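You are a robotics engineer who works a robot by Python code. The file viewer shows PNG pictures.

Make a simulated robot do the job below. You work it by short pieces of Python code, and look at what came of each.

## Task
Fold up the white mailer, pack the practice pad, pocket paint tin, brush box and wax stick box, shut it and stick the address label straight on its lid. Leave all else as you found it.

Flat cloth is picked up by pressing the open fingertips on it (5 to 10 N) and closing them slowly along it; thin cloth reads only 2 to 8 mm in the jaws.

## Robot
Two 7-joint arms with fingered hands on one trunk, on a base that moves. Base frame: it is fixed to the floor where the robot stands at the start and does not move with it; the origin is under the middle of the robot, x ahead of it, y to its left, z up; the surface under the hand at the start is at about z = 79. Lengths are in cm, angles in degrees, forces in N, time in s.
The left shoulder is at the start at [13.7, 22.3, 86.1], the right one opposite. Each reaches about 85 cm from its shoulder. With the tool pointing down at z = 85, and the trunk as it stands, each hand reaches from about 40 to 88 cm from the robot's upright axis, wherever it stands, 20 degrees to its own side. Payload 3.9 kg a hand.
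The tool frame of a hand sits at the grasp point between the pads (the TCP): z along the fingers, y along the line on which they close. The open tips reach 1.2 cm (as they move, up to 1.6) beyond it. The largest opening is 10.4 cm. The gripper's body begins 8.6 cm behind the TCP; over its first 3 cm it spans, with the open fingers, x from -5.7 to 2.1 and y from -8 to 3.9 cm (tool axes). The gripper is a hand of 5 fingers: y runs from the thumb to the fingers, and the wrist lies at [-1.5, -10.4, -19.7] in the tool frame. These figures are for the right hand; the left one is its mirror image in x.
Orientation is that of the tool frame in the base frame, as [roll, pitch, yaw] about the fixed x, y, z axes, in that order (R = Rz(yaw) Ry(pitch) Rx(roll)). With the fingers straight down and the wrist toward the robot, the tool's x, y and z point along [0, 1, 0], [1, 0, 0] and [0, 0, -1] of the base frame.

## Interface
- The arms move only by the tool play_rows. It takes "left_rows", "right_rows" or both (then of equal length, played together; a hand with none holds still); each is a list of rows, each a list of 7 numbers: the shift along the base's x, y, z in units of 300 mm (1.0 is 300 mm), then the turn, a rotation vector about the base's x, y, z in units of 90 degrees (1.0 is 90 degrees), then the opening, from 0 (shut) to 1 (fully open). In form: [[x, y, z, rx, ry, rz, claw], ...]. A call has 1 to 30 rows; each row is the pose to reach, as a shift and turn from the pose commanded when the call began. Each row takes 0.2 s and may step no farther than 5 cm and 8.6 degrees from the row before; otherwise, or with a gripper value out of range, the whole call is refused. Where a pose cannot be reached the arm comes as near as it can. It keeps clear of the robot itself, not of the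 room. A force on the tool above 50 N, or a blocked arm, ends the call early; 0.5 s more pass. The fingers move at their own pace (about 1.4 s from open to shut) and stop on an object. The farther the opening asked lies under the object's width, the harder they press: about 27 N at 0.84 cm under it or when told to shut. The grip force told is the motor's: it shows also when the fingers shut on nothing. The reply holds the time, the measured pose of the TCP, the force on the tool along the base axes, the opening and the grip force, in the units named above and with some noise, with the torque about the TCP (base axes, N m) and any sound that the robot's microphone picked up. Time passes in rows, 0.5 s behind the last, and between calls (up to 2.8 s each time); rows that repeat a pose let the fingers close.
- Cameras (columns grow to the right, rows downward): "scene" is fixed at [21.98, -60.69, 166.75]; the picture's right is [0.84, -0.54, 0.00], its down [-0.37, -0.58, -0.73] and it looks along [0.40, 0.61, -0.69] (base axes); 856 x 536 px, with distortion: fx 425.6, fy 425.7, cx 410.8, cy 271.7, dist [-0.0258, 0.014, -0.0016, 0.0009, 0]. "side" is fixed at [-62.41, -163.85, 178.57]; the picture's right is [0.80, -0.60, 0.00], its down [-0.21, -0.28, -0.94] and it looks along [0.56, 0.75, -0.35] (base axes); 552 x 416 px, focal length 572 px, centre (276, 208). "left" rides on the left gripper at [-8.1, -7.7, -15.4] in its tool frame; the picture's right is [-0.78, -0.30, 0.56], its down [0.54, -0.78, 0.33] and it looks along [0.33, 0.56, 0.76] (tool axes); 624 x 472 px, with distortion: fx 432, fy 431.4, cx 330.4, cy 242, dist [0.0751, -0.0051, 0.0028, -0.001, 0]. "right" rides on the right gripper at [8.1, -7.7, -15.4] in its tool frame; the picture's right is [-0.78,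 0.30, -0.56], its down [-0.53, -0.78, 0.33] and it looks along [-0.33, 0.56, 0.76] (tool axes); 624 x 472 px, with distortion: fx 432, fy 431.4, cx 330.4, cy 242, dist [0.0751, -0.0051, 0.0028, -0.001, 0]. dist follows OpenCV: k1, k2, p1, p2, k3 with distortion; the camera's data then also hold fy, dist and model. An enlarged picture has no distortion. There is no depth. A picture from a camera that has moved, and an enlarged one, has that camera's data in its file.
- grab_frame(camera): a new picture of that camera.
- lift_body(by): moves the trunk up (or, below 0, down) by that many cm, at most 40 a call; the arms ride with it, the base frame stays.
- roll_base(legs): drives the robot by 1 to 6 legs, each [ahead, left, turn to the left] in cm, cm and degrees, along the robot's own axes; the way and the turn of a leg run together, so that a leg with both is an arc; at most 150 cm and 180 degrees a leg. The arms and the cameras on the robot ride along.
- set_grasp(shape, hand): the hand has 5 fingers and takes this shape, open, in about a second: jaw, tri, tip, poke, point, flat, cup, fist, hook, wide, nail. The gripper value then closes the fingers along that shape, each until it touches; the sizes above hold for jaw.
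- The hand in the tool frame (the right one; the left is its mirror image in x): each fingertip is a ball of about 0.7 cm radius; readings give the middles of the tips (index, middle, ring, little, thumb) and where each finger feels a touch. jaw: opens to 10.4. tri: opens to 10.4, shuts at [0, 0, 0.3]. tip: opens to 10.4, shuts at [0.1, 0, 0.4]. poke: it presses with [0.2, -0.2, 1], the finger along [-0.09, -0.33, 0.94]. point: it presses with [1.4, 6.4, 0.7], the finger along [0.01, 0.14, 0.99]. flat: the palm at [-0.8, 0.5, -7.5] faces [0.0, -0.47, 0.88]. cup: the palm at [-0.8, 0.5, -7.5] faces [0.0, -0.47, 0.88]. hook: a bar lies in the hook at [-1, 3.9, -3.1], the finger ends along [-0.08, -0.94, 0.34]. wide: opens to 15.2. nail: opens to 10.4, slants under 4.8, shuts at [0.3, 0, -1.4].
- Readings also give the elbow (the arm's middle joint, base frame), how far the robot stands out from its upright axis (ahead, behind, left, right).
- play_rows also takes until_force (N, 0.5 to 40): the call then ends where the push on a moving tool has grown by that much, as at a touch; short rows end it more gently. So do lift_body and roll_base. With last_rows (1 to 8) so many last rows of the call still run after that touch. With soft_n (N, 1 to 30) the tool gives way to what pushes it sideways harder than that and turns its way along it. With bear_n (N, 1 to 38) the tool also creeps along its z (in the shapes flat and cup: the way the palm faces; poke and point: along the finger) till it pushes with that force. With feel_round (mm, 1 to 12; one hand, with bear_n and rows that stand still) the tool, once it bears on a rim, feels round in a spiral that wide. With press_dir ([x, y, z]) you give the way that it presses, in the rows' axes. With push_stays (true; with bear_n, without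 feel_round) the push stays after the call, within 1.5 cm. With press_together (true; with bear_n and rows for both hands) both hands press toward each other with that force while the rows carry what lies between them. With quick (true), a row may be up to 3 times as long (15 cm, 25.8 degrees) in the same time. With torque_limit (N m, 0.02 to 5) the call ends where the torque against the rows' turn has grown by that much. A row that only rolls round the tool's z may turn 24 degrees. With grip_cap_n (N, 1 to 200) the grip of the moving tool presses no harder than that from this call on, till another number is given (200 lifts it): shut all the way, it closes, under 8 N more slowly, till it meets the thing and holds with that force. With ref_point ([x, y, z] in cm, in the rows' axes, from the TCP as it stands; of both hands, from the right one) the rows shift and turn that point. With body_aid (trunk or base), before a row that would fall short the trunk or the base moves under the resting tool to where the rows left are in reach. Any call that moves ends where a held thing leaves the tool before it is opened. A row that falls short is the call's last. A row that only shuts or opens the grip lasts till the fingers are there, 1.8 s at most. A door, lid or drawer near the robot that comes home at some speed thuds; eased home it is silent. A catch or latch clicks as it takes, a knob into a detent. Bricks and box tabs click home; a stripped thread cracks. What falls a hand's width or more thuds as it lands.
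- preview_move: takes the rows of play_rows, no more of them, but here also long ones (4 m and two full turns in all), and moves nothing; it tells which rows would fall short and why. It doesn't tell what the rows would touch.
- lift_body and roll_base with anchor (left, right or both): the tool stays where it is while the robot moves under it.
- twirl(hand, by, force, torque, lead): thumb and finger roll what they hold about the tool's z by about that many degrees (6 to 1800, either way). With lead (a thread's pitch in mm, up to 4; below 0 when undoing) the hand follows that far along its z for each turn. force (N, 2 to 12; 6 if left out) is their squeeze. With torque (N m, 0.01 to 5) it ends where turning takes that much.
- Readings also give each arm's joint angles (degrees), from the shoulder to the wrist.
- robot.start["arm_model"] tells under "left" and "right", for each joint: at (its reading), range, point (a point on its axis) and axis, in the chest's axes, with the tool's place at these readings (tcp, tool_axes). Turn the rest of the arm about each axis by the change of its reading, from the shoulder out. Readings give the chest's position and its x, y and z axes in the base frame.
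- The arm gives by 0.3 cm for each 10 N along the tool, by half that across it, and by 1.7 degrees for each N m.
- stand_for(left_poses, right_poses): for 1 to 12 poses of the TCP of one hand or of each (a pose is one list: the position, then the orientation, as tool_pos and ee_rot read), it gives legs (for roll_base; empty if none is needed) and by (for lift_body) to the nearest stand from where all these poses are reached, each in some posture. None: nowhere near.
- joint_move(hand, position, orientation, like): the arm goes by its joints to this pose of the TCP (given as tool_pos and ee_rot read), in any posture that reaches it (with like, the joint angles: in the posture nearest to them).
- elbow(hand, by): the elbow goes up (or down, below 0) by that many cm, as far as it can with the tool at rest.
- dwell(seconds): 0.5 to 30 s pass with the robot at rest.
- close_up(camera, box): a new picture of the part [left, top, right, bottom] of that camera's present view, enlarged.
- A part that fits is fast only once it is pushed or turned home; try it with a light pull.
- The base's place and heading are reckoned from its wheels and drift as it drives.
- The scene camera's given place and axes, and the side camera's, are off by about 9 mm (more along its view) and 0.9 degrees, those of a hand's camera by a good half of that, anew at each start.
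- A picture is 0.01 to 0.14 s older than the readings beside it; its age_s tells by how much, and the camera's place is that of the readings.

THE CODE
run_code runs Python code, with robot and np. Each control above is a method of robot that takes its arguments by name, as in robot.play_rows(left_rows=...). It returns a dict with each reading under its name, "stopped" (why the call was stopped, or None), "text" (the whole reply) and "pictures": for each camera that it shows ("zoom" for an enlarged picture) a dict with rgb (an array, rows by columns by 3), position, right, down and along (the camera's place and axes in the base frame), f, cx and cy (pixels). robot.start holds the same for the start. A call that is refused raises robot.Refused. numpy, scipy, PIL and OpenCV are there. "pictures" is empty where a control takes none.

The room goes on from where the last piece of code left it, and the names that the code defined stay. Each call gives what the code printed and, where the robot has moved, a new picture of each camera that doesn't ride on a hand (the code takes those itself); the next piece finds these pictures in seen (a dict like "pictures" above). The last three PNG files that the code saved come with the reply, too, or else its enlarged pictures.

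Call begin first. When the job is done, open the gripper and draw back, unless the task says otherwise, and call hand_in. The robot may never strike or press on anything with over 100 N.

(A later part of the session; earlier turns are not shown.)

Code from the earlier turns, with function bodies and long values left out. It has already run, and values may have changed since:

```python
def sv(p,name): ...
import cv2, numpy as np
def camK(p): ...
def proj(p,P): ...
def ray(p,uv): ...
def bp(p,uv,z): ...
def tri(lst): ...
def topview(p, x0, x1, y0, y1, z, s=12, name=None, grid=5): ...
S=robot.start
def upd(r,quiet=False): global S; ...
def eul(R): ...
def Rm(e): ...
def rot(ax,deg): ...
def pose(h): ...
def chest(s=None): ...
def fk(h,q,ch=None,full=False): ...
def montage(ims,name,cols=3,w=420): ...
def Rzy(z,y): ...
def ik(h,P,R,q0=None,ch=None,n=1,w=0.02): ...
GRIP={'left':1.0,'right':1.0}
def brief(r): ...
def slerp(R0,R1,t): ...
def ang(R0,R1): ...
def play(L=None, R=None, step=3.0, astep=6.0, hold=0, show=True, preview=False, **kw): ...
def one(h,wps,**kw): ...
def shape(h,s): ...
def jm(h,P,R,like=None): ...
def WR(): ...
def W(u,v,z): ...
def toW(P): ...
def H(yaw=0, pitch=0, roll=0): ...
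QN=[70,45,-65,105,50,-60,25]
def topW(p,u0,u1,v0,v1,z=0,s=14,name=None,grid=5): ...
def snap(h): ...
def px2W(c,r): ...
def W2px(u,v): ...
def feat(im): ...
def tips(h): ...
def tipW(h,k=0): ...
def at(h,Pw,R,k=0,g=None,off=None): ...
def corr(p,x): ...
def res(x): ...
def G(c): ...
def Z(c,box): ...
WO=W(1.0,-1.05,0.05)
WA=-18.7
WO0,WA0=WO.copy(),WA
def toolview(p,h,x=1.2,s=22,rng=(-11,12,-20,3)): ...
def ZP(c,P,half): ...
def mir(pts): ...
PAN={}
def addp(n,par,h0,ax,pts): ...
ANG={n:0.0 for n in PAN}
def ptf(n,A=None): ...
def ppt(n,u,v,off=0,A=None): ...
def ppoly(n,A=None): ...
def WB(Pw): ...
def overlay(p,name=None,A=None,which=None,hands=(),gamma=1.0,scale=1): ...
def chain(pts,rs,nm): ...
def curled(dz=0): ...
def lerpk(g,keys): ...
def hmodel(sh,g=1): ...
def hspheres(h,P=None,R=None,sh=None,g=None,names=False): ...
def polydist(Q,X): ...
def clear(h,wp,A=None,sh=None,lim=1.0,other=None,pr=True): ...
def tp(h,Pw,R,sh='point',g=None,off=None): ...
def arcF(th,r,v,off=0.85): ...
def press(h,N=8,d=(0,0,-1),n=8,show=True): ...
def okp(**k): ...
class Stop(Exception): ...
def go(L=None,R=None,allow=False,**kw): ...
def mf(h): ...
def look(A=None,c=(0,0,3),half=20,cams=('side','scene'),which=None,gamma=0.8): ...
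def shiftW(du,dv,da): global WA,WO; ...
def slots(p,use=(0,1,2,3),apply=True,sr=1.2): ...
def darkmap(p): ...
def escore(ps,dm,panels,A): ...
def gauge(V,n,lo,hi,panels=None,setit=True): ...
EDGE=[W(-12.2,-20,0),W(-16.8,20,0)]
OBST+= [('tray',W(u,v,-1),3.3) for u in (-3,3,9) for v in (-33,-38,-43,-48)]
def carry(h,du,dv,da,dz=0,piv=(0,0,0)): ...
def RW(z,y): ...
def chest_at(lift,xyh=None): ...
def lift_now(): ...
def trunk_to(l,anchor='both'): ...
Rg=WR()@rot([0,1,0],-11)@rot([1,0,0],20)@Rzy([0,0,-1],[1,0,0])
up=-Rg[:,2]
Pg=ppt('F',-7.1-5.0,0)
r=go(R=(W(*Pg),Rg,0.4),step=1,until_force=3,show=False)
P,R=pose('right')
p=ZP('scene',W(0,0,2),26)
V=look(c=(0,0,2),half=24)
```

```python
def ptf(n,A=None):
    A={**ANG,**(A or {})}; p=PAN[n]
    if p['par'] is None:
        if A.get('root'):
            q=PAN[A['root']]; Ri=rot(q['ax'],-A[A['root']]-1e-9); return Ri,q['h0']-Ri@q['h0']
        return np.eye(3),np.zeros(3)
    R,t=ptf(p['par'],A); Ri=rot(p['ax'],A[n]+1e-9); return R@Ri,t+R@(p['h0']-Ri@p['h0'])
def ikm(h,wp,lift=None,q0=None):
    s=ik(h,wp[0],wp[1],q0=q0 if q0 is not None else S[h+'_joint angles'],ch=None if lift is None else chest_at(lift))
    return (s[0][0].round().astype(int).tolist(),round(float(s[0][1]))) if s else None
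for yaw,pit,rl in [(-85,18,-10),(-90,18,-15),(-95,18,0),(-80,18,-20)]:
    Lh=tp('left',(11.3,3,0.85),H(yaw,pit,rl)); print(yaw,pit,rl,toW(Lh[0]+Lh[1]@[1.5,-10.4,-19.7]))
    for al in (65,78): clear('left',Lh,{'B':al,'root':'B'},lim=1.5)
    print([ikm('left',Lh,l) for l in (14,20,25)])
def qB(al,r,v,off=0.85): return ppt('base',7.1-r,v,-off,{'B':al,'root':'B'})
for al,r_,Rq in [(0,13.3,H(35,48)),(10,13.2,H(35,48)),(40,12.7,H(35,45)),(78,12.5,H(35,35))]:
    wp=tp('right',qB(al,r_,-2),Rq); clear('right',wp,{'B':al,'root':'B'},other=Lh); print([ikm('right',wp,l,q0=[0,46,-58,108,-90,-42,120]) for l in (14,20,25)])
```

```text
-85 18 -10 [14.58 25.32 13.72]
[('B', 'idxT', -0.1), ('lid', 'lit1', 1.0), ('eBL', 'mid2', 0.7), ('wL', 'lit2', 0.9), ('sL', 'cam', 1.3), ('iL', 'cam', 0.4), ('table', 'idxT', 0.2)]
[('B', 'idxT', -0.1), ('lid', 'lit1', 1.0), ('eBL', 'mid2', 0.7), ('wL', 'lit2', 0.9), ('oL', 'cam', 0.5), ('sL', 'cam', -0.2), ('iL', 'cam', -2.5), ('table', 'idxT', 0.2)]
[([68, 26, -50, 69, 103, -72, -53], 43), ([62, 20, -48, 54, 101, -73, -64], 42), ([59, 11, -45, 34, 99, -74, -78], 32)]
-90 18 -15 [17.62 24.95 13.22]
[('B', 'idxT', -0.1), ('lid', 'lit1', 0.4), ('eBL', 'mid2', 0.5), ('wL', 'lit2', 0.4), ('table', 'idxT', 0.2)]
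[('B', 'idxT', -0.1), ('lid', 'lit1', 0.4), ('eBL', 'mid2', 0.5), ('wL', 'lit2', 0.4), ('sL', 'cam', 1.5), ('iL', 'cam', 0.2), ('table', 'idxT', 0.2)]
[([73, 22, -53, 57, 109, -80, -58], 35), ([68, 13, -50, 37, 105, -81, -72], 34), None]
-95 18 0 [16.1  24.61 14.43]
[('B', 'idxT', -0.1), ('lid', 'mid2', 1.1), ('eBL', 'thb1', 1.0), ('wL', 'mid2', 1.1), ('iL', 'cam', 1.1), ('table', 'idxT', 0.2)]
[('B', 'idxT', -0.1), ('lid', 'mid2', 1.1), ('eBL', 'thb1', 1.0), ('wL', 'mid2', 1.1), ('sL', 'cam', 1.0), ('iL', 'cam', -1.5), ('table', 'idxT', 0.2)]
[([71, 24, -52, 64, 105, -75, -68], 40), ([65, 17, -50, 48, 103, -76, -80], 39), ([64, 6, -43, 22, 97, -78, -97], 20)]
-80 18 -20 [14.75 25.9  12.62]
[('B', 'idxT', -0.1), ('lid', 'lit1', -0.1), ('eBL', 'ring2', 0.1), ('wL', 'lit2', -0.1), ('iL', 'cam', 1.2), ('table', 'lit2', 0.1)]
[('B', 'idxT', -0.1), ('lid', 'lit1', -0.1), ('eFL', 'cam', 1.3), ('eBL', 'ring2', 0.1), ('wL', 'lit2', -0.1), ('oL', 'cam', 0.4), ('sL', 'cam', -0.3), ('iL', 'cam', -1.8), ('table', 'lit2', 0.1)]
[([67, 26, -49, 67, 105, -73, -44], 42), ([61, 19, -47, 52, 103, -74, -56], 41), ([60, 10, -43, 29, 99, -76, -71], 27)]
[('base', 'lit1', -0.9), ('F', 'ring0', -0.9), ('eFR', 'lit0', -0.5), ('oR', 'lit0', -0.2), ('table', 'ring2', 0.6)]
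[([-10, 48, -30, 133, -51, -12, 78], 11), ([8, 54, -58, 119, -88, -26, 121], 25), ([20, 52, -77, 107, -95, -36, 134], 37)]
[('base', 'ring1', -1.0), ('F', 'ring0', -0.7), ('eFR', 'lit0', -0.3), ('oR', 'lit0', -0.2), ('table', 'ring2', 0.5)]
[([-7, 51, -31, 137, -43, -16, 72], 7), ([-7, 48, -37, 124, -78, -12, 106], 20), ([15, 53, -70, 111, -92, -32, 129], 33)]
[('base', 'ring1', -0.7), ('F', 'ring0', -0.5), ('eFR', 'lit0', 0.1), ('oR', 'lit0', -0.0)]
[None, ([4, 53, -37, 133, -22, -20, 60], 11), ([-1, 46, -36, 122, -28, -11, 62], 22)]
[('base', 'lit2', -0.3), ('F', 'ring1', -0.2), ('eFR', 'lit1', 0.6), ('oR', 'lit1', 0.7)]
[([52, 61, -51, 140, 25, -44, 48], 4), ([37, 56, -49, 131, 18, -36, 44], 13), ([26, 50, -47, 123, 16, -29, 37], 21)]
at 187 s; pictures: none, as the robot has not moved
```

```python
def mind(h,wp,polys,sh=None,skip=('idxT','idx2'),other=None):
    C,r_,nm=hspheres(h,wp[0],wp[1],sh,wp[2] if len(wp)>2 else None,True); k=np.array([n not in skip for n in nm]); C=C[k]; r_=r_[k]; X=toW(C); m=1e9
    for Q in polys: m=min(m,(polydist(Q,X)-r_-0.12).min())
    e=EDGE[1]-EDGE[0]; nn=np.array([e[1],-e[0],0]); nn/=np.linalg.norm(nn); a=-(C-EDGE[0])@nn; b=C[:,2]-WO0[2]
    m=min(m,(np.where((a<0)&(b<0),np.maximum(a,b),np.hypot(np.maximum(a,0),np.maximum(b,0)))-r_).min())
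    for n,c,rr in OBST: m=min(m,(np.linalg.norm(C-c,axis=1)-r_-rr).min()-1)
    if other is not None: m=min(m,(np.linalg.norm(C[:,None]-other[0][None],axis=2)-r_[:,None]-other[1][None]).min()-1)
    return m
def search(h,cases,yaws,pits,rolls,sh='point',lifts=(None,),top=8,other=None,q0=None,cap=1.2,g=None,off=None,skip=('idxT','idx2')):
    # cases: list of (tip position, angles)
    pol=[[ppoly(n,A) for n in PAN] for _,A in cases]; out=[]
    oh='left' if h=='right' else 'right'
    oth=None if other is None else hspheres(oh,other[0],other[1],other[3] if len(other)>3 else None,other[2])
    for y in yaws:
        for p_ in pits:
            for r_ in rolls:
                R=H(y,p_,r_); m=1e9
                for (P,_),Q in zip(cases,pol):
                    m=min(m,mind(h,tp(h,P,R,sh,g,off),Q,sh,skip,oth))
                    if m<-0.5: break
                out.append((round(float(m),2),y,p_,r_))
    out.sort(reverse=True)
    for m,y,p_,r_ in out[:top]:
        res=[]
        for l in lifts:
            ms=[ikm(h,tp(h,P,H(y,p_,r_),sh,g,off),l,q0) for P,_ in (cases[0],cases[-1])]
            res.append([None if x is None else x[1] for x in ms])
        print(m,(y,p_,r_),res,ms[-1])
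    return out
Aq=lambda al:{'B':al,'root':'B'}
o=search('left',[((11.3,3,.85),Aq(74))],range(-110,-75,5),(8,13,18),(-20,-10,0),lifts=(17,22),q0=[68,20,-50,60,103,-75,-60])
Lh=tp('left',(11.3,3,0.85),H(*o[0][1:]))
o=search('right',[(qB(0,13.3,-2),Aq(0)),(qB(15,13,-2),Aq(15))],(0,10,20),(45,52,60),(-20,0,20),lifts=(17,22),q0=[0,46,-58,108,-90,-42,120],other=Lh)
o=search('right',[(qB(50,12.5,-2),Aq(50)),(qB(74,12.5,-2),Aq(74))],(0,10,20,30),(20,30,45),(-20,0,20),lifts=(17,22),q0=[30,50,-50,120,20,-40,50],other=Lh)
```

```text
1.81 (-110, 8, 0) [[28, 28], [None, None]] None
1.8 (-110, 8, -10) [[None, None], [None, None]] None
1.72 (-105, 8, -10) [[16, 16], [None, None]] None
1.33 (-105, 8, 0) [[33, 33], [19, 19]] ([75, 4, -56, 21, 99, -84, -95], 19)
1.28 (-105, 13, 0) [[31, 31], [7, 7]] ([76, 0, -44, 9, 92, -87, -104], 7)
1.28 (-110, 13, 0) [[26, 26], [None, None]] None
1.25 (-100, 13, 0) [[36, 36], [30, 30]] ([70, 10, -54, 32, 101, -80, -89], 30)
1.22 (-95, 13, -10) [[33, 33], [19, 19]] ([72, 6, -51, 21, 100, -84, -85], 19)
0.7 (0, 60, 20) [[31, 24], [43, 36]] ([-2, 25, -61, 108, -95, -65, 121], 36)
0.69 (0, 60, 0) [[28, 22], [40, 33]] ([-2, 28, -60, 111, -94, -62, 102], 33)
0.69 (0, 60, -20) [[24, 18], [37, 30]] ([-2, 31, -59, 114, -93, -60, 81], 30)
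0.68 (10, 60, -20) [[23, 16], [35, 28]] ([2, 40, -62, 116, -92, -54, 89], 28)
0.64 (10, 60, 0) [[26, 19], [38, 31]] ([2, 37, -63, 113, -93, -57, 109], 31)
0.61 (10, 60, 20) [[28, 22], [38, 34]] ([2, 34, -64, 110, -93, -59, 127], 34)
0.6 (20, 60, -20) [[23, 17], [36, 29]] ([10, 48, -67, 115, -94, -48, 100], 29)
0.53 (10, 52, -20) [[16, 10], [28, 22]] ([-2, 37, -56, 122, -79, -51, 74], 22)
1.01 (10, 45, -20) [[None, 2], [9, 11]] ([9, 27, -42, 133, -36, -56, 32], 11)
0.99 (0, 45, 20) [[4, 6], [14, 15]] ([6, 21, -45, 129, -46, -57, 75], 15)
0.98 (0, 45, -20) [[3, 5], [12, 14]] ([8, 17, -46, 130, -48, -65, 32], 14)
0.97 (20, 45, -20) [[None, 2], [9, 12]] ([12, 37, -41, 132, -24, -45, 34], 12)
0.96 (0, 45, 0) [[3, 5], [12, 14]] ([7, 19, -45, 130, -46, -62, 54], 14)
0.92 (10, 45, 0) [[None, 3], [10, 12]] ([8, 29, -42, 132, -34, -52, 53], 12)
0.88 (30, 45, -20) [[2, 5], [11, 14]] ([17, 46, -41, 130, -14, -32, 35], 14)
0.88 (10, 45, 20) [[2, 4], [12, 13]] ([6, 28, -40, 131, -33, -46, 72], 13)
at 187 s; pictures: none, as the robot has not moved
```

```python
shape('right','point')
trunk_to(22)
RL=H(-98,13,-3); Lh=tp('left',(11.3,2.5,0.85),RL)
go(L=[tp('left',(11.3,2.5,7),RL),tp('left',(11.3,2.5,1.2),RL)],show=False)
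press('left',16,n=10); print(tipW('left'))
vq=2.0
go(R=[tp('right',(-2,-4,17),H(20,35)),tp('right',(-6,vq,13),H(10,45)),tp('right',(-11.5,vq,10),H(8,52)),tp('right',(-11.5,vq,-1.6),H(5,58,10))],preview=False,hold=1)
overlay(G('right'),'a.png',scale=1.4)
```

```text
t=190.8 stopped=None
 L pos[59.54, -0.77, 93.99] rot[170.4, 0.3, 9.9] F[-0.6, 0.5, -0.8] w=9.6 gf=0.0 q[70, 48, -52, 84, 99, -68, -38]
 R pos[32.06, -39.51, 98.59] rot[160.0, 0.3, 113.9] F[0.6, -0.3, -0.1] w=9.59 gf=0.0 q[78, 91, -71, 133, 88, -35, 5]
[-0.68, -4.77, 112.87] [0.9582, -0.2747, -0.0794] [-24.4, 14.7]
t=195.8 stopped=None
 L pos[57.85, -16.45, 77.85] rot[164.3, 2.9, -22.0] F[1.5, 2.6, 17.3] w=0.0 gf=0.1 q[70, 7, -53, 24, 104, -81, -92]
 R pos[31.96, -39.53, 98.71] rot[160.0, 0.3, 113.9] F[0.1, 0.5, -0.7] w=9.59 gf=0.0 q[77, 90, -71, 133, 88, -35, 5]
 left_mean force: [1.76, 3.14, 11.6] | left_touch: [[-1.38, 6.42, 0.31], -, -, -, -] | right_mean force: [0.14, 0.09, -0.08] | left joints allow a turn about the tool's z of: [0.0, -190.0]
[11.28  2.27  0.81]
PREVIEW: right hand would fall short: row 3, 4, 5, 6, 7, 8, 9, 10, 11, 12, 13, 14, 15, 16, 17 (row 3: joint 4 at its end (1 is at the shoulder); short by 2.0 cm and 3.0 degrees; another posture of the arm reaches the last pose; with body_aid the robot looks for a place from which the rows are in reach)
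right 
Traceback (most recent call last):
  File "code40", line 8, in <module>
    go(R=[tp('right',(-2,-4,17),H(20,35)),tp('right',(-6,vq,13),H(10,45)),tp('right',(-11.5,vq,10),H(8,52)),tp('right',(-11.5,vq,-1.6),H(5,58,10))],preview=False,hold=1)
    ~~^^^^^^^^^^^^^^^^^^^^^^^^^^^^^^^^^^^^^^^^^^^^^^^^^^^^^^^^^^^^^^^^^^^^^^^^^^^^^^^^^^^^^^^^^^^^^^^^^^^^^^^^^^^^^^^^^^^^^^^^^^^^^^^^^^^^^^^^^^^^^^^^^^^^^^^^^^^^^^^^^^^
  File "code23", line 10, in go
    if not okp(L=L,R=R): raise Stop('not in reach')
                         ^^^^^^^^^^^^^^^^^^^^^^^^^^
Stop: not in reach
at 196 s; pictures: scene, side
```

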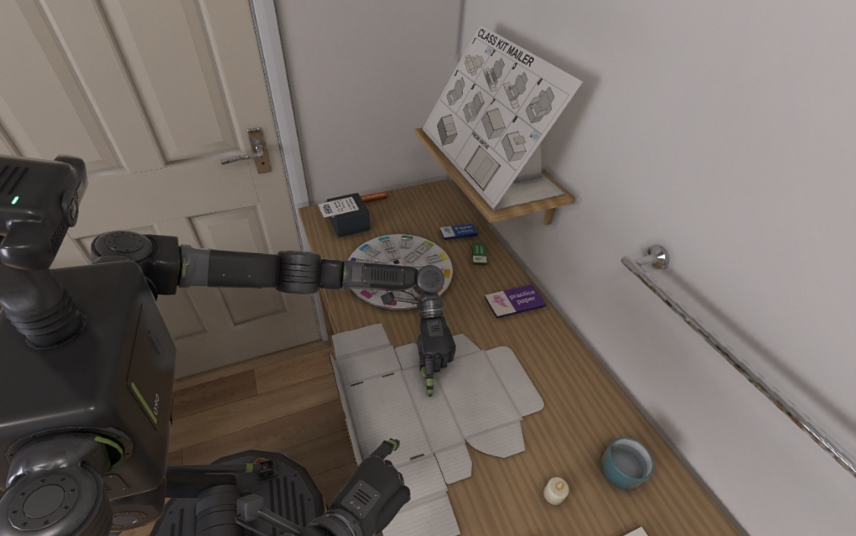

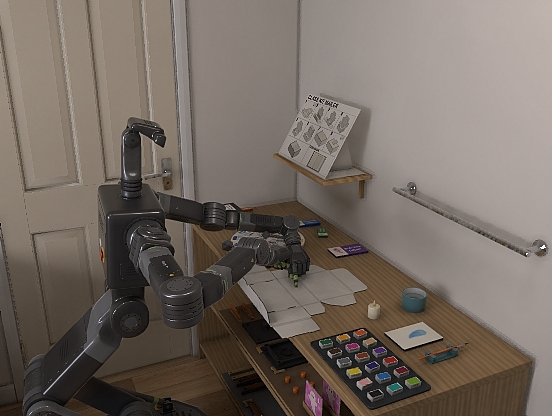

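```python
def route(h,wps,A=None,sh=None,lim=0.5,n=6):
    cur=(*pose(h),GRIP[h]); bad=[]
    for i,w in enumerate(wps):
        w=tuple(cur[k] if (k>=len(w) or w[k] is None) else w[k] for k in range(3))
        for t in np.linspace(0,1,n+1)[1:]:
            o=clear(h,(cur[0]+(w[0]-cur[0])*t,slerp(cur[1],w[1],t),cur[2]+(w[2]-cur[2])*t),A,sh,lim,pr=False)
            if o: bad.append((i,round(float(t),2),o))
        cur=w
    for b in bad: print('  near',b)
    return bad
wps=[tp('right',(-3,-12,19),H(60,35)),tp('right',(-5,-8,15),H(55,65)),tp('right',(-9,vq,13),H(15,68)),tp('right',(-12,vq,9),H(8,62,10)),tp('right',(-12,vq,-1.6),H(5,58,10))]
assert not route('right',wps)
go(R=wps,hold=1)
overlay(G('right'),'a.png',scale=1.4)
```

```text
PREVIEW: right hand would fall short: row 18, 19, 20, 21, 22, 23, 24, 25 (row 18: the arm would meet the robot's body; short by 0.8 cm and 3.0 degrees; another posture of the arm reaches the last pose; with body_aid the robot looks for a place from which the rows are in reach)
right 
Traceback (most recent call last):
  File "code41", line 14, in <module>
    go(R=wps,hold=1)
    ~~^^^^^^^^^^^^^^
  File "code23", line 10, in go
    if not okp(L=L,R=R): raise Stop('not in reach')
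                         ^^^^^^^^^^^^^^^^^^^^^^^^^^
Stop: not in reach
at 196 s; pictures: scene, side
```

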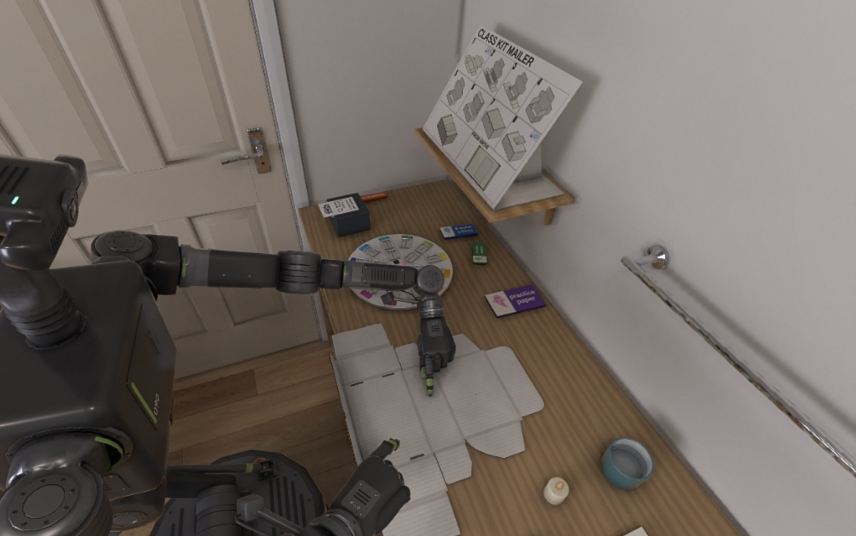

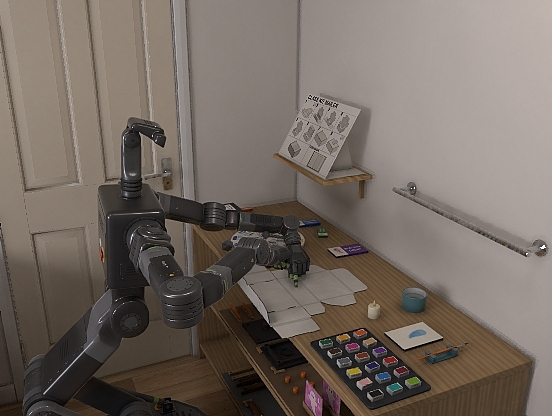

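```python
def HS(psi,el,bank=0,h='right'):
    # handshake pose: finger heading psi, elevation el; thumb up
    z=np.array([np.cos(np.radians(psi))*np.cos(np.radians(el)),np.sin(np.radians(psi))*np.cos(np.radians(el)),np.sin(np.radians(el))])
    sg=1 if h=='right' else -1
    y=sg*np.array([np.sin(np.radians(psi)),-np.cos(np.radians(psi)),0])
    return WR()@rot(z,sg*bank+1e-9)@Rzy(z,y)
Rq=HS(70,10,-15); print(toW(WO+Rq[:,0]),toW(WO+Rq[:,1]))
for al,r_ in [(0,13.2),(15,13),(45,12.5),(74,12.5)]:
    wp=tp('right',qB(al,r_,0),Rq); clear('right',wp,Aq(al),lim=1.2); print(ikm('right',wp))
wps=[tp('right',(-3,-12,19),H(60,35)),tp('right',(-7,-9,14),HS(75,-10,-50)),tp('right',(-11,-4,10),Rq),tp('right',(-10.5,-1,-1.6),Rq)]
route('right',wps); print(okp(R=wps+[tp('right',qB(al,12.8,0),Rq) for al in (0,15,30,45,60,74)]))
```

```text
[-0.3  -0.07  0.95] [ 0.89 -0.37  0.25]
[('base', 'idxT', 0.1), ('F', 'idx2', 0.4), ('table', 'idxT', 0.8)]
([8, 32, -65, 89, 49, 51, 56], 55)
[('base', 'idxT', 0.1), ('F', 'idx2', 0.6)]
([9, 35, -66, 97, 55, 48, 50], 47)
[('base', 'idxT', 0.1), ('F', 'idxT', 1.1), ('table', 'lit1', 1.1)]
([12, 37, -61, 106, 64, 39, 44], 38)
[('base', 'idxT', 0.0), ('F', 'idxT', 1.1)]
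([19, 36, -59, 106, 72, 33, 41], 38)
  near (1, 1.0, [('eFR', 'lit1', -0.9)])
  near (2, 0.17, [('eFR', 'lit0', -1.0)])
  near (2, 0.33, [('F', 'ring1', 0.5), ('eFR', 'lit1', 0.3)])
True
at 196 s; pictures: scene, side
```

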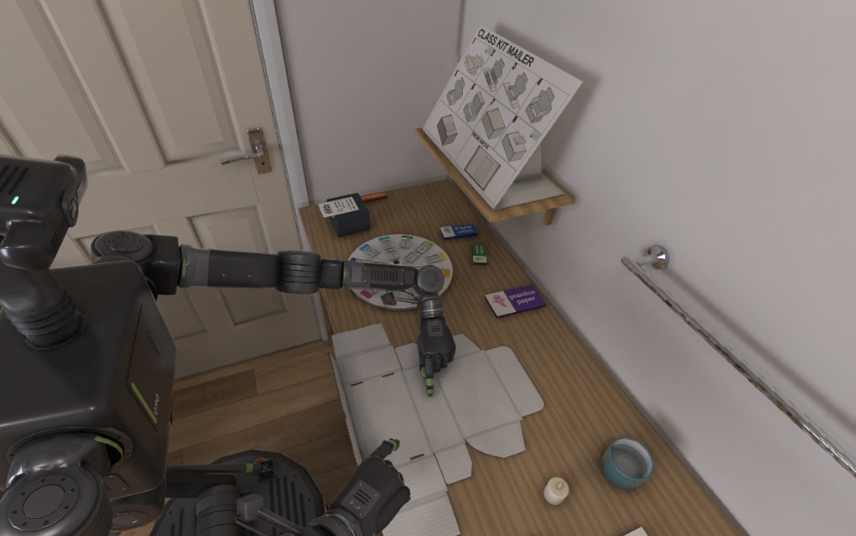

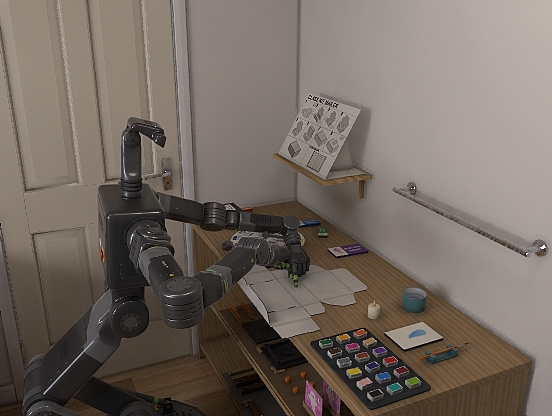

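```python
wps=[tp('right',(-3,-12,20),H(60,35)),tp('right',(-8,-9,18),HS(75,-10,-50)),tp('right',(-11.5,-4,14),Rq),tp('right',(-11,-1,5),Rq),tp('right',(-10,-1,-1.6),Rq)]
assert not route('right',wps)
go(R=wps,show=False)
r=go(R=tp('right',(-6.1,0,-1.6),Rq),step=1,until_force=3,show=False); print(r['stopped'],tipW('right'))
go(R=[tp('right',qB(al,r_,0),Rq) for al,r_ in [(0,13.2),(10,13.1),(20,12.9),(30,12.7),(40,12.6)]],step=0.7,hold=3); print(tipW('right'),mf('right'),tipW('left'))
V=look(Aq(40),c=(3,0,5),half=26)
```

```text
None [-6.12  0.01 -1.47]
t=209.5 stopped=None
 L pos[57.84, -16.68, 77.95] rot[164.3, 2.9, -22.0] F[-0.3, -2.4, 16.0] w=9.59 gf=0.0 q[70, 7, -53, 25, 104, -81, -91]
 R pos[35.34, -16.7, 83.64] rot[55.7, -72.1, 179.2] F[-1.1, 0.1, -0.6] w=9.59 gf=0.1 q[-16, 4, -14, 105, 138, -30, -54]
 left_mean force: [-0.52, -1.85, 16.33] | left_touch: [[-1.33, 6.12, 0.46], -, -, -, -] | right_mean force: [-1.06, 0.98, -1.94] | right_touch: [[1.76, 6.82, 0.5], -, -, -, -] | right joints allow a turn about the tool's z of: [220.0, -160.0]
[-3.15  0.14  7.52] [-1.26  0.7  -1.94] [11.37  2.33  0.6 ]
at 210 s; pictures: scene, side, a.png, b.png
```

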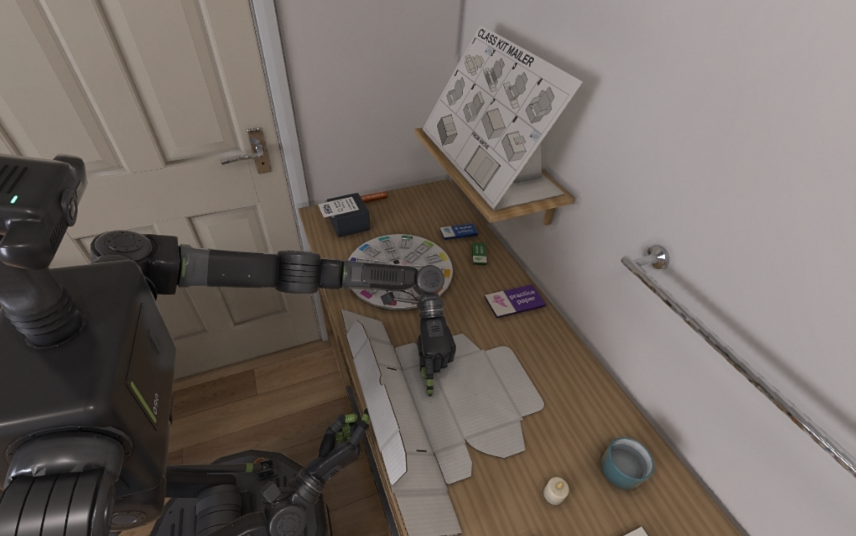

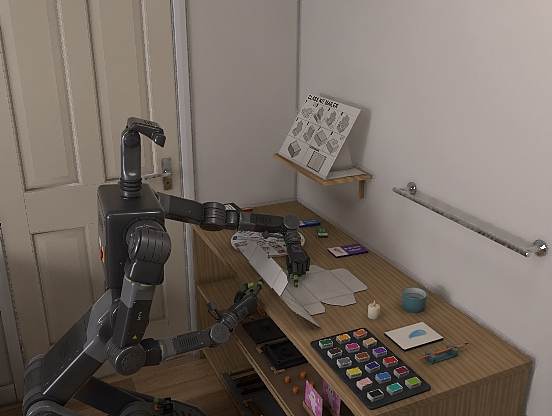

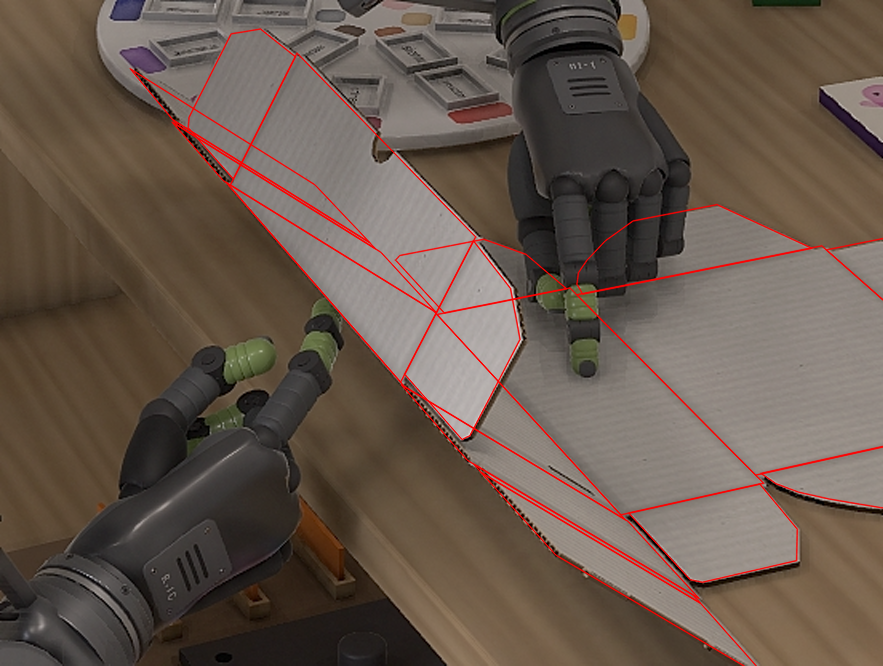

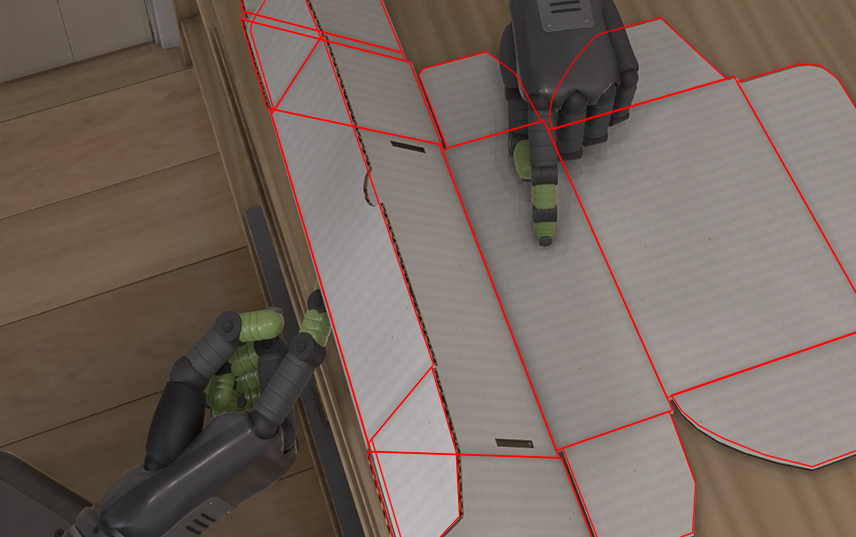

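```python
for al in (74,78,82,86,90): print(al,end=' '); clear('left',(*pose('left'),1),Aq(al),lim=1.0)
go(R=[tp('right',qB(al,12.5,0),Rq) for al in (50,60,70,79)],step=0.7,hold=8); print(tipW('right'),mf('right'),tipW('left'))
p=ZP('side',W(3,0,6),20); overlay(p,'c.png',Aq(79),scale=1.6,gamma=.8)
go(R=[tp('right',qB(al,12.6,0),Rq) for al in (70,60,50,40,30,20)],step=0.8,hold=3,show=False); print(mf('right'),S.get('right_touch'))
V=look(Aq(38),c=(3,0,5),half=26)
```

```text
74 [('B', 'idxT', -0.3), ('table', 'idxT', -0.0)]
78 [('B', 'idxT', -0.3), ('iL', 'cam', 0.3), ('table', 'idxT', -0.0)]
82 [('B', 'idxT', -0.3), ('sL', 'cam', 0.6), ('iL', 'cam', -0.6), ('table', 'idxT', -0.0)]
86 [('B', 'idxT', -0.3), ('oL', 'cam', 0.8), ('sL', 'cam', 0.1), ('iL', 'cam', -1.4), ('table', 'idxT', -0.0)]
90 [('B', 'idxT', -0.3), ('oL', 'cam', 0.5), ('sL', 'cam', -0.2), ('iL', 'cam', -2.3), ('table', 'idxT', -0.0)]
t=214.2 stopped=None
 L pos[57.75, -16.46, 77.84] rot[164.3, 2.9, -22.0] F[-0.2, -0.4, 16.3] w=0.0 gf=0.1 q[70, 7, -53, 25, 104, -81, -91]
 R pos[42.22, -18.8, 88.27] rot[56.1, -71.9, 178.6] F[-1.3, 0.1, 1.2] w=0.0 gf=0.0 q[-3, 8, -18, 105, 137, -19, -44]
 left_mean force: [-0.55, -1.28, 16.05] | left_touch: [[-1.21, 6.2, 0.38], -, -, -, -] | right_mean force: [-1.51, 0.4, -0.14] | right_touch: [[1.12, 6.91, 0.58], -, -, -, -] | right joints allow a turn about the tool's z of: [210.0, -160.0]
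[ 4.01 -0.26 12.17] [-1.56  0.03 -0.14] [11.18  2.36  0.63]
[-0.17  0.39 -0.15] None
at 219 s; pictures: scene, side, c.png, a.png, b.png
```

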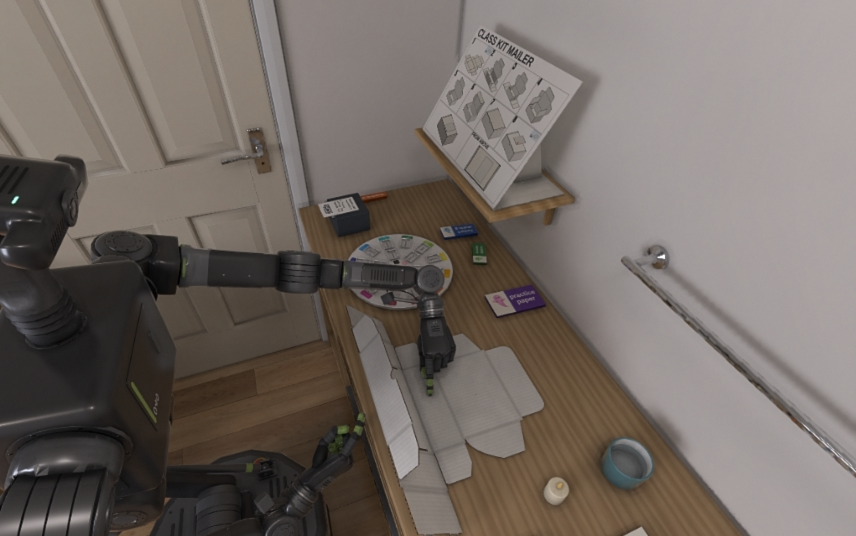

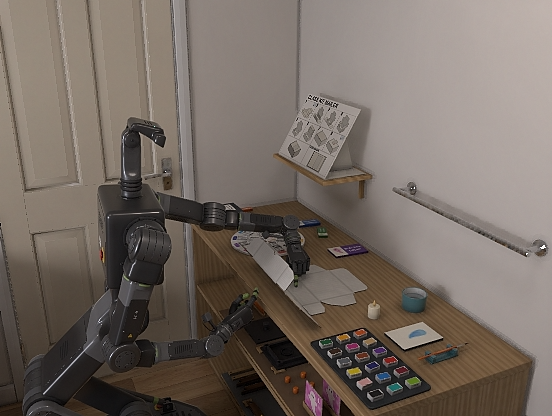

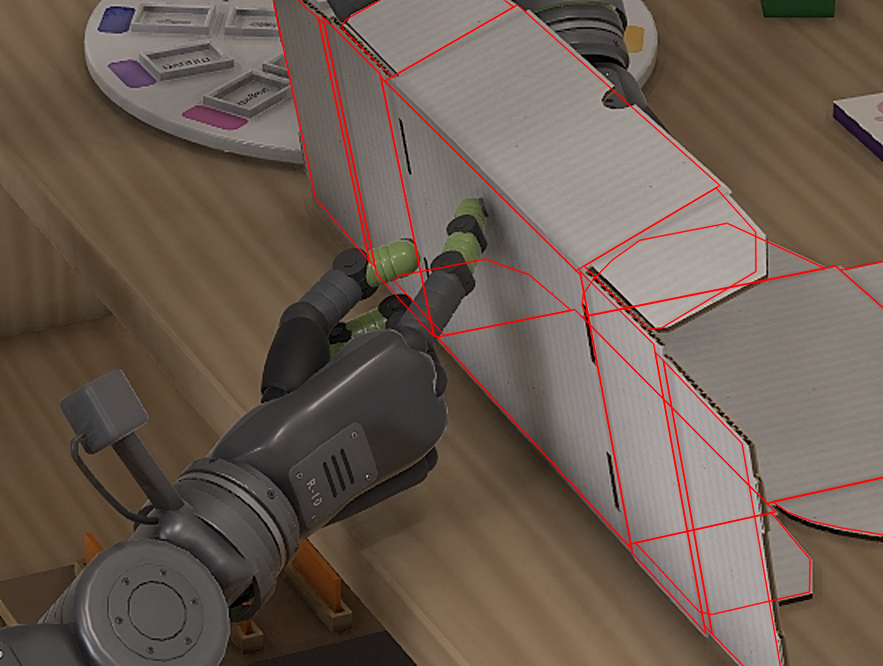

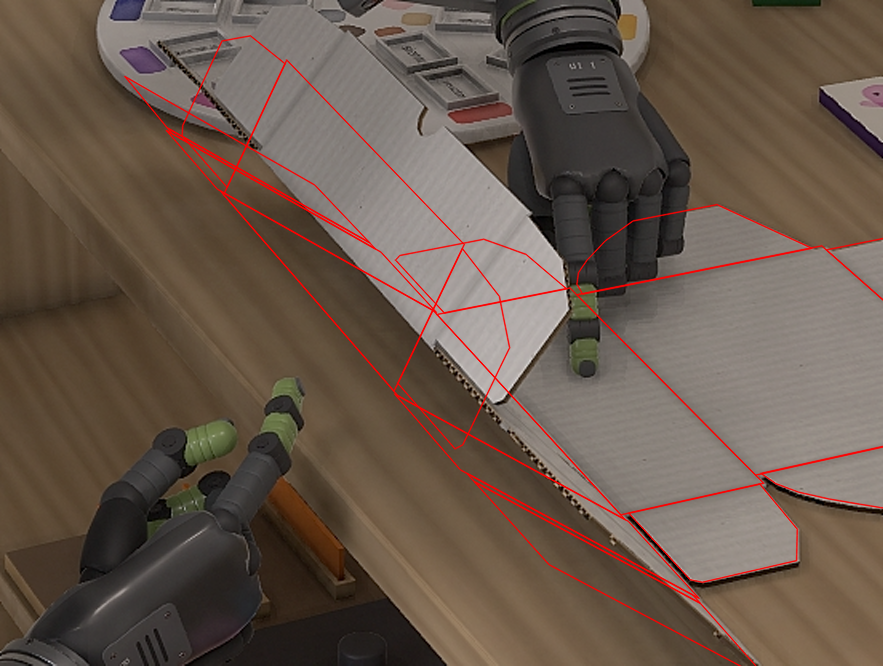

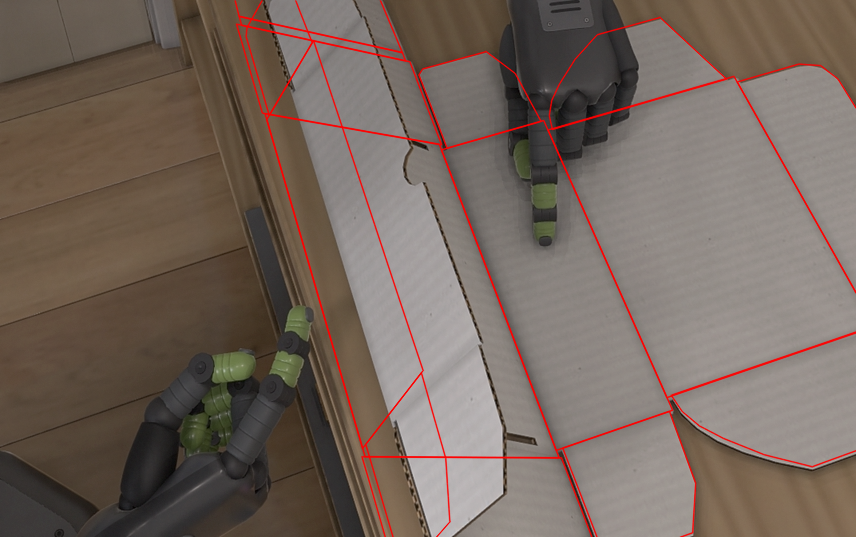

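```python
def ptf(n,A=None):
    A={**ANG,**(A or {})}; p=PAN[n]
    if p['par'] is None:
        if A.get('root'):
            q=PAN[A['root']]; Ri=rot(q['ax'],-A.get('tilt',A[A['root']])-1e-9); return Ri,q['h0']-Ri@q['h0']
        return np.eye(3),np.zeros(3)
    R,t=ptf(p['par'],A); Ri=rot(p['ax'],A[n]+1e-9); return R@Ri,t+R@(p['h0']-Ri@p['h0'])
a=np.arange(40,65,.5); ps=list(V.values()); dm=[darkmap(p) for p in ps]
print(a[np.argmax([escore(ps,dm,['F','eFR','iR','oR'],Aq(x)).sum() for x in a])])
At=lambda t:{'B':50,'root':'B','tilt':t}
print('right rocker')
for t in (52,25,0):
    o=search('right',[(ppt('base',-2.5,-7.5,0.85,At(t)),At(t))],(70,80,90,100),(0,10,20),(0,15,30,45),lifts=(22,),top=3,q0=[88,60,-84,100,96,-49,-21]); print()
print('left pusher')
for th,pn,uu in ((48,'lid',17),(70,'B',13.3),(100,'B',13),(130,'B',13)):
    o=search('left',[(ppt(pn,uu,7.5,-0.85,{'B':th}),{'B':th})],(-85,-95,-105),(5,20,35),(-55,-40,-25,-10,5),lifts=(8,14,22),top=4,q0=[70,20,-50,60,103,-75,-60]); print()
```

```text
49.0
right rocker
2.5 (100, 0, 45) [[None, None]] None
2.44 (90, 0, 45) [[2, 2]] ([81, 16, -82, 24, 126, -113, -63], 2)
2.41 (100, 10, 45) [[None, None]] None

2.47 (100, 0, 30) [[16, 16]] ([79, 28, -83, 53, 122, -99, -67], 16)
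2.46 (100, 0, 15) [[28, 28]] ([77, 38, -77, 72, 115, -87, -66], 28)
2.43 (90, 0, 30) [[23, 23]] ([75, 35, -76, 63, 120, -92, -56], 23)

2.45 (100, 0, 0) [[41, 41]] ([65, 46, -68, 88, 104, -74, -69], 41)
2.45 (90, 0, 0) [[47, 47]] ([60, 50, -64, 95, 99, -68, -58], 47)
2.45 (80, 0, 0) [[42, 42]] ([56, 53, -61, 102, 93, -63, -45], 42)

left pusher
0.67 (-105, 5, -55) [[None, None], [None, None], [None, None]] None
0.64 (-105, 20, -55) [[None, None], [None, None], [None, None]] None
0.46 (-105, 35, -55) [[None, None], [None, None], [None, None]] None
0.34 (-95, 5, -55) [[None, None], [None, None], [None, None]] None

1.54 (-105, 5, -55) [[None, None], [None, None], [None, None]] None
1.3 (-95, 5, -55) [[None, None], [None, None], [None, None]] None
1.17 (-105, 20, -55) [[None, None], [None, None], [None, None]] None
1.03 (-105, 20, -40) [[4, 4], [None, None], [None, None]] None

2.33 (-105, 5, -55) [[None, None], [None, None], [None, None]] None
2.25 (-95, 5, -55) [[2, 2], [None, None], [None, None]] None
2.02 (-105, 5, -40) [[2, 2], [None, None], [None, None]] None
1.86 (-95, 5, -40) [[11, 11], [9, 9], [None, None]] None

2.48 (-105, 5, -40) [[8, 8], [5, 5], [None, None]] None
2.41 (-95, 5, -40) [[16, 16], [15, 15], [8, 8]] ([77, 7, -65, 17, 112, -107, -65], 8)
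2.32 (-105, 5, -25) [[18, 18], [18, 18], [16, 16]] ([78, 12, -73, 33, 115, -99, -73], 16)
2.22 (-95, 5, -25) [[25, 25], [26, 26], [25, 25]] ([74, 22, -69, 51, 115, -90, -59], 25)
at 219 s; pictures: none, as the robot has not moved
```

```python
def onpanel(h,n,u,v,A,zdir,off,tipoff,sgn=-1,g=None,tilt=0):
    # tool y = sgn * panel's inner normal ; zdir given in flat coordinates ; tipoff = tool point placed at panel point + off*normal
    Rp,t=ptf(n,A); y=Rp@np.array([0,0,sgn*1.0]); z=Rp@np.array(zdir,float)
    R=WR()@Rzy(z,y)
    if tilt: R=R@rot([1,0,0],tilt)
    o=np.array(tipoff,float)*([-1,1,1] if h=='left' else 1)
    return (W(*ppt(n,u,v,off,A))-R@o,R,g)
def hookL(tb,d): return onpanel('left','lid',19.2,12.3,{'B':tb,'lid':d},(0,-1,0),-0.83,(-2.68,2.52,-0.04),g=0.35)
for tb,d in [(45,-3),(70,14),(95,16),(115,17),(131,18)]:
    wp=hookL(tb,d); print(tb,end=' '); clear('left',wp,{'B':tb,'lid':d},sh='jaw',lim=0.8); print('    ',ikm('left',wp),ikm('left',wp,22,QN))
for vv in (-6,1):
    o=search('right',[(ppt('base',-2.5,vv,0.85,At(t)),At(t)) for t in (49,25,0)]+[((-2.5,vv,.97),{'B':95,'lid':16})],(60,70,80,90),(0,8,16),(-10,0,10,20),lifts=(22,),top=5,q0=[88,60,-84,100,96,-49,-21]); print()
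```

```text
45 [('wL', 'midT', 0.0)]
     ([48, 28, -32, 74, 88, -56, 80], 51) ([48, 29, -32, 75, 88, -56, 80], 52)
70 [('wL', 'midT', 0.0)]
     ([23, 25, -14, 98, 89, -40, 41], 46) ([24, 27, -17, 99, 91, -38, 41], 45)
95 [('wL', 'idxT', 0.0)]
     ([10, 14, -3, 102, 107, -46, -7], 37) ([10, 14, -3, 103, 107, -46, -6], 37)
115 [('wL', 'idxT', 0.0), ('table', 'wristT', -0.4)]
     ([5, 8, 2, 97, 121, -59, -41], 31) ([28, 49, -57, 98, 26, 44, 77], 46)
131 [('eFL', 'thb1', -0.9), ('wL', 'idxT', 0.0), ('iL', 'wrist0', -1.8), ('table', 'wrist1', -2.0)]
     ([5, 6, 3, 88, 129, -73, -65], 29) ([21, 42, -50, 89, 10, 58, 72], 55)
0.05 (90, 16, 10) [[35, 42]] ([51, 44, -55, 81, 114, -73, -69], 42)
-0.24 (90, 8, 10) [[35, 41]] ([56, 44, -59, 84, 108, -74, -62], 41)
-0.3 (80, 8, 20) [[36, 41]] ([53, 45, -56, 84, 108, -74, -50], 41)
-0.31 (80, 16, 20) [[37, 44]] ([46, 45, -50, 84, 113, -71, -56], 44)
-0.33 (80, 0, 20) [[34, 39]] ([62, 44, -66, 84, 107, -76, -46], 39)

-0.51 (90, 8, 10) [[39, 45]] ([58, 37, -61, 86, 102, -70, -54], 45)
-0.56 (90, 0, 10) [[38, 44]] ([66, 36, -70, 87, 100, -71, -48], 44)
-0.57 (80, 0, 20) [[37, 43]] ([63, 37, -67, 85, 103, -72, -38], 43)
-0.88 (80, 16, 20) [[42, 49]] ([47, 39, -53, 87, 107, -66, -48], 49)
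-0.94 (80, 8, 20) [[40, 45]] ([54, 38, -58, 87, 103, -70, -42], 45)
at 219 s; pictures: none, as the robot has not moved
```

```python
def pinchL(tb,d,g=0.0,beta=30,back=0):
    b=np.radians(beta); wp=onpanel('left','lid',21,12.8,{'B':tb,'lid':d},(-np.sin(b),-np.cos(b),0),0,(0,0,0.3),g=g)
    return (wp[0]-wp[1][:,2]*back,wp[1],g)
stopR=tp('right',(-8.2,9.3,1.1),HS(70,-5,-15))
clear('right',stopR,{'B':45},lim=1); print(ikm('right',stopR))
for tb,d in [(45,-3),(70,14),(95,14),(115,14),(131,14)]:
    wp=pinchL(tb,d); print(tb,end=' '); clear('left',wp,{'B':tb,'lid':d},sh='jaw',lim=0.8,other=stopR); print('    ',ikm('left',wp),ikm('left',wp,22,QN))
o=search('right',[(ppt('iR',-1.5,-20.5,0.85,At(t)),At(t)) for t in (49,25,0)],(60,75,90),(0,8,16),(0,10,20,30),lifts=(22,),top=6,q0=[88,60,-84,100,96,-49,-21])
```

```text
[('base', 'idxT', 0.7), ('F', 'idxT', 0.1), ('eFL', 'idxT', 0.7)]
([-24, -2, -22, 104, 124, -23, -62], 21)
45 [('wL', 'idxT', -0.2)]
     ([71, 24, -54, 47, 98, -74, 56], 41) ([71, 25, -54, 49, 98, -74, 57], 41)
70 [('wL', 'idxT', -0.2)]
     ([45, 41, -38, 99, 72, -46, 59], 45) ([47, 43, -41, 100, 73, -44, 60], 44)
95 [('wL', 'idxT', -0.2)]
     ([24, 45, -30, 116, 55, -26, 52], 28) ([25, 46, -31, 117, 54, -25, 54], 27)
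115 [('wL', 'idxT', -0.2)]
     ([7, 42, -25, 119, 81, -7, 2], 25) ([11, 48, -31, 120, 41, -1, 44], 24)
131 [('wL', 'idxT', -0.2)]
     ([-7, 11, 0, 114, 111, -38, -60], 30) ([11, 51, -43, 115, 46, 25, 25], 29)
1.83 (90, 0, 10) [[25, 31]] ([66, 53, -68, 72, 113, -84, -77], 31)
1.62 (90, 0, 20) [[17, 23]] ([71, 47, -75, 60, 117, -92, -76], 23)
1.43 (90, 0, 0) [[33, 38]] ([59, 58, -60, 82, 109, -77, -78], 38)
1.27 (90, 8, 10) [[24, 29]] ([60, 52, -60, 67, 116, -86, -82], 29)
1.07 (75, 0, 20) [[27, 32]] ([61, 55, -63, 72, 114, -83, -62], 32)
0.97 (90, 8, 0) [[31, 36]] ([52, 56, -51, 77, 113, -79, -85], 36)
at 219 s; pictures: none, as the robot has not moved
```

```python
wl=[tp('left',(12.0,3,2.5),RL),tp('left',(15,10,8),H(-95,13,0)),tp('left',(12,24,18),H(-85,13,0))]
assert not [b for b in route('left',wl,At(49)) if b[0]>0]
go(L=wl,step=1.5,show=False)
RR=H(88,2,6)
wr=[tp('right',(-11,-5,12),Rq),tp('right',(-9,-14,22),HS(75,-10,-50)),tp('right',(-3,-21,24),H(70,25,10)),tp('right',(5,-21.5,19),RR),tp('right',ppt('iR',-1.5,-20.5,3,At(49)),RR)]
assert not route('right',wr,At(49))
go(R=wr)
V=look(At(49),c=(3,0,5),half=26,cams=('side','scene','left'))
```

```text
near (0, 0.17, [('B', 'idxT', -0.0), ('table', 'idxT', 0.3)])
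  near (0, 0.33, [('B', 'idxT', 0.3)])
t=231.8 stopped=None
 L pos[62.76, 5.28, 94.51] rot[169.5, -0.1, -8.9] F[0.7, 0.3, 0.4] w=9.59 gf=0.2 q[74, 42, -47, 59, 107, -90, -69]
 R pos[40.85, -48.42, 87.51] rot[177.8, -6.3, 164.1] F[0.1, -0.8, -0.1] w=9.63 gf=0.0 q[64, 44, -42, 65, 99, -99, -72]
 right joints allow a turn about the tool's z of: [250.0, -90.0]
at 232 s; pictures: scene, side, a.png, b.png, c.png
```

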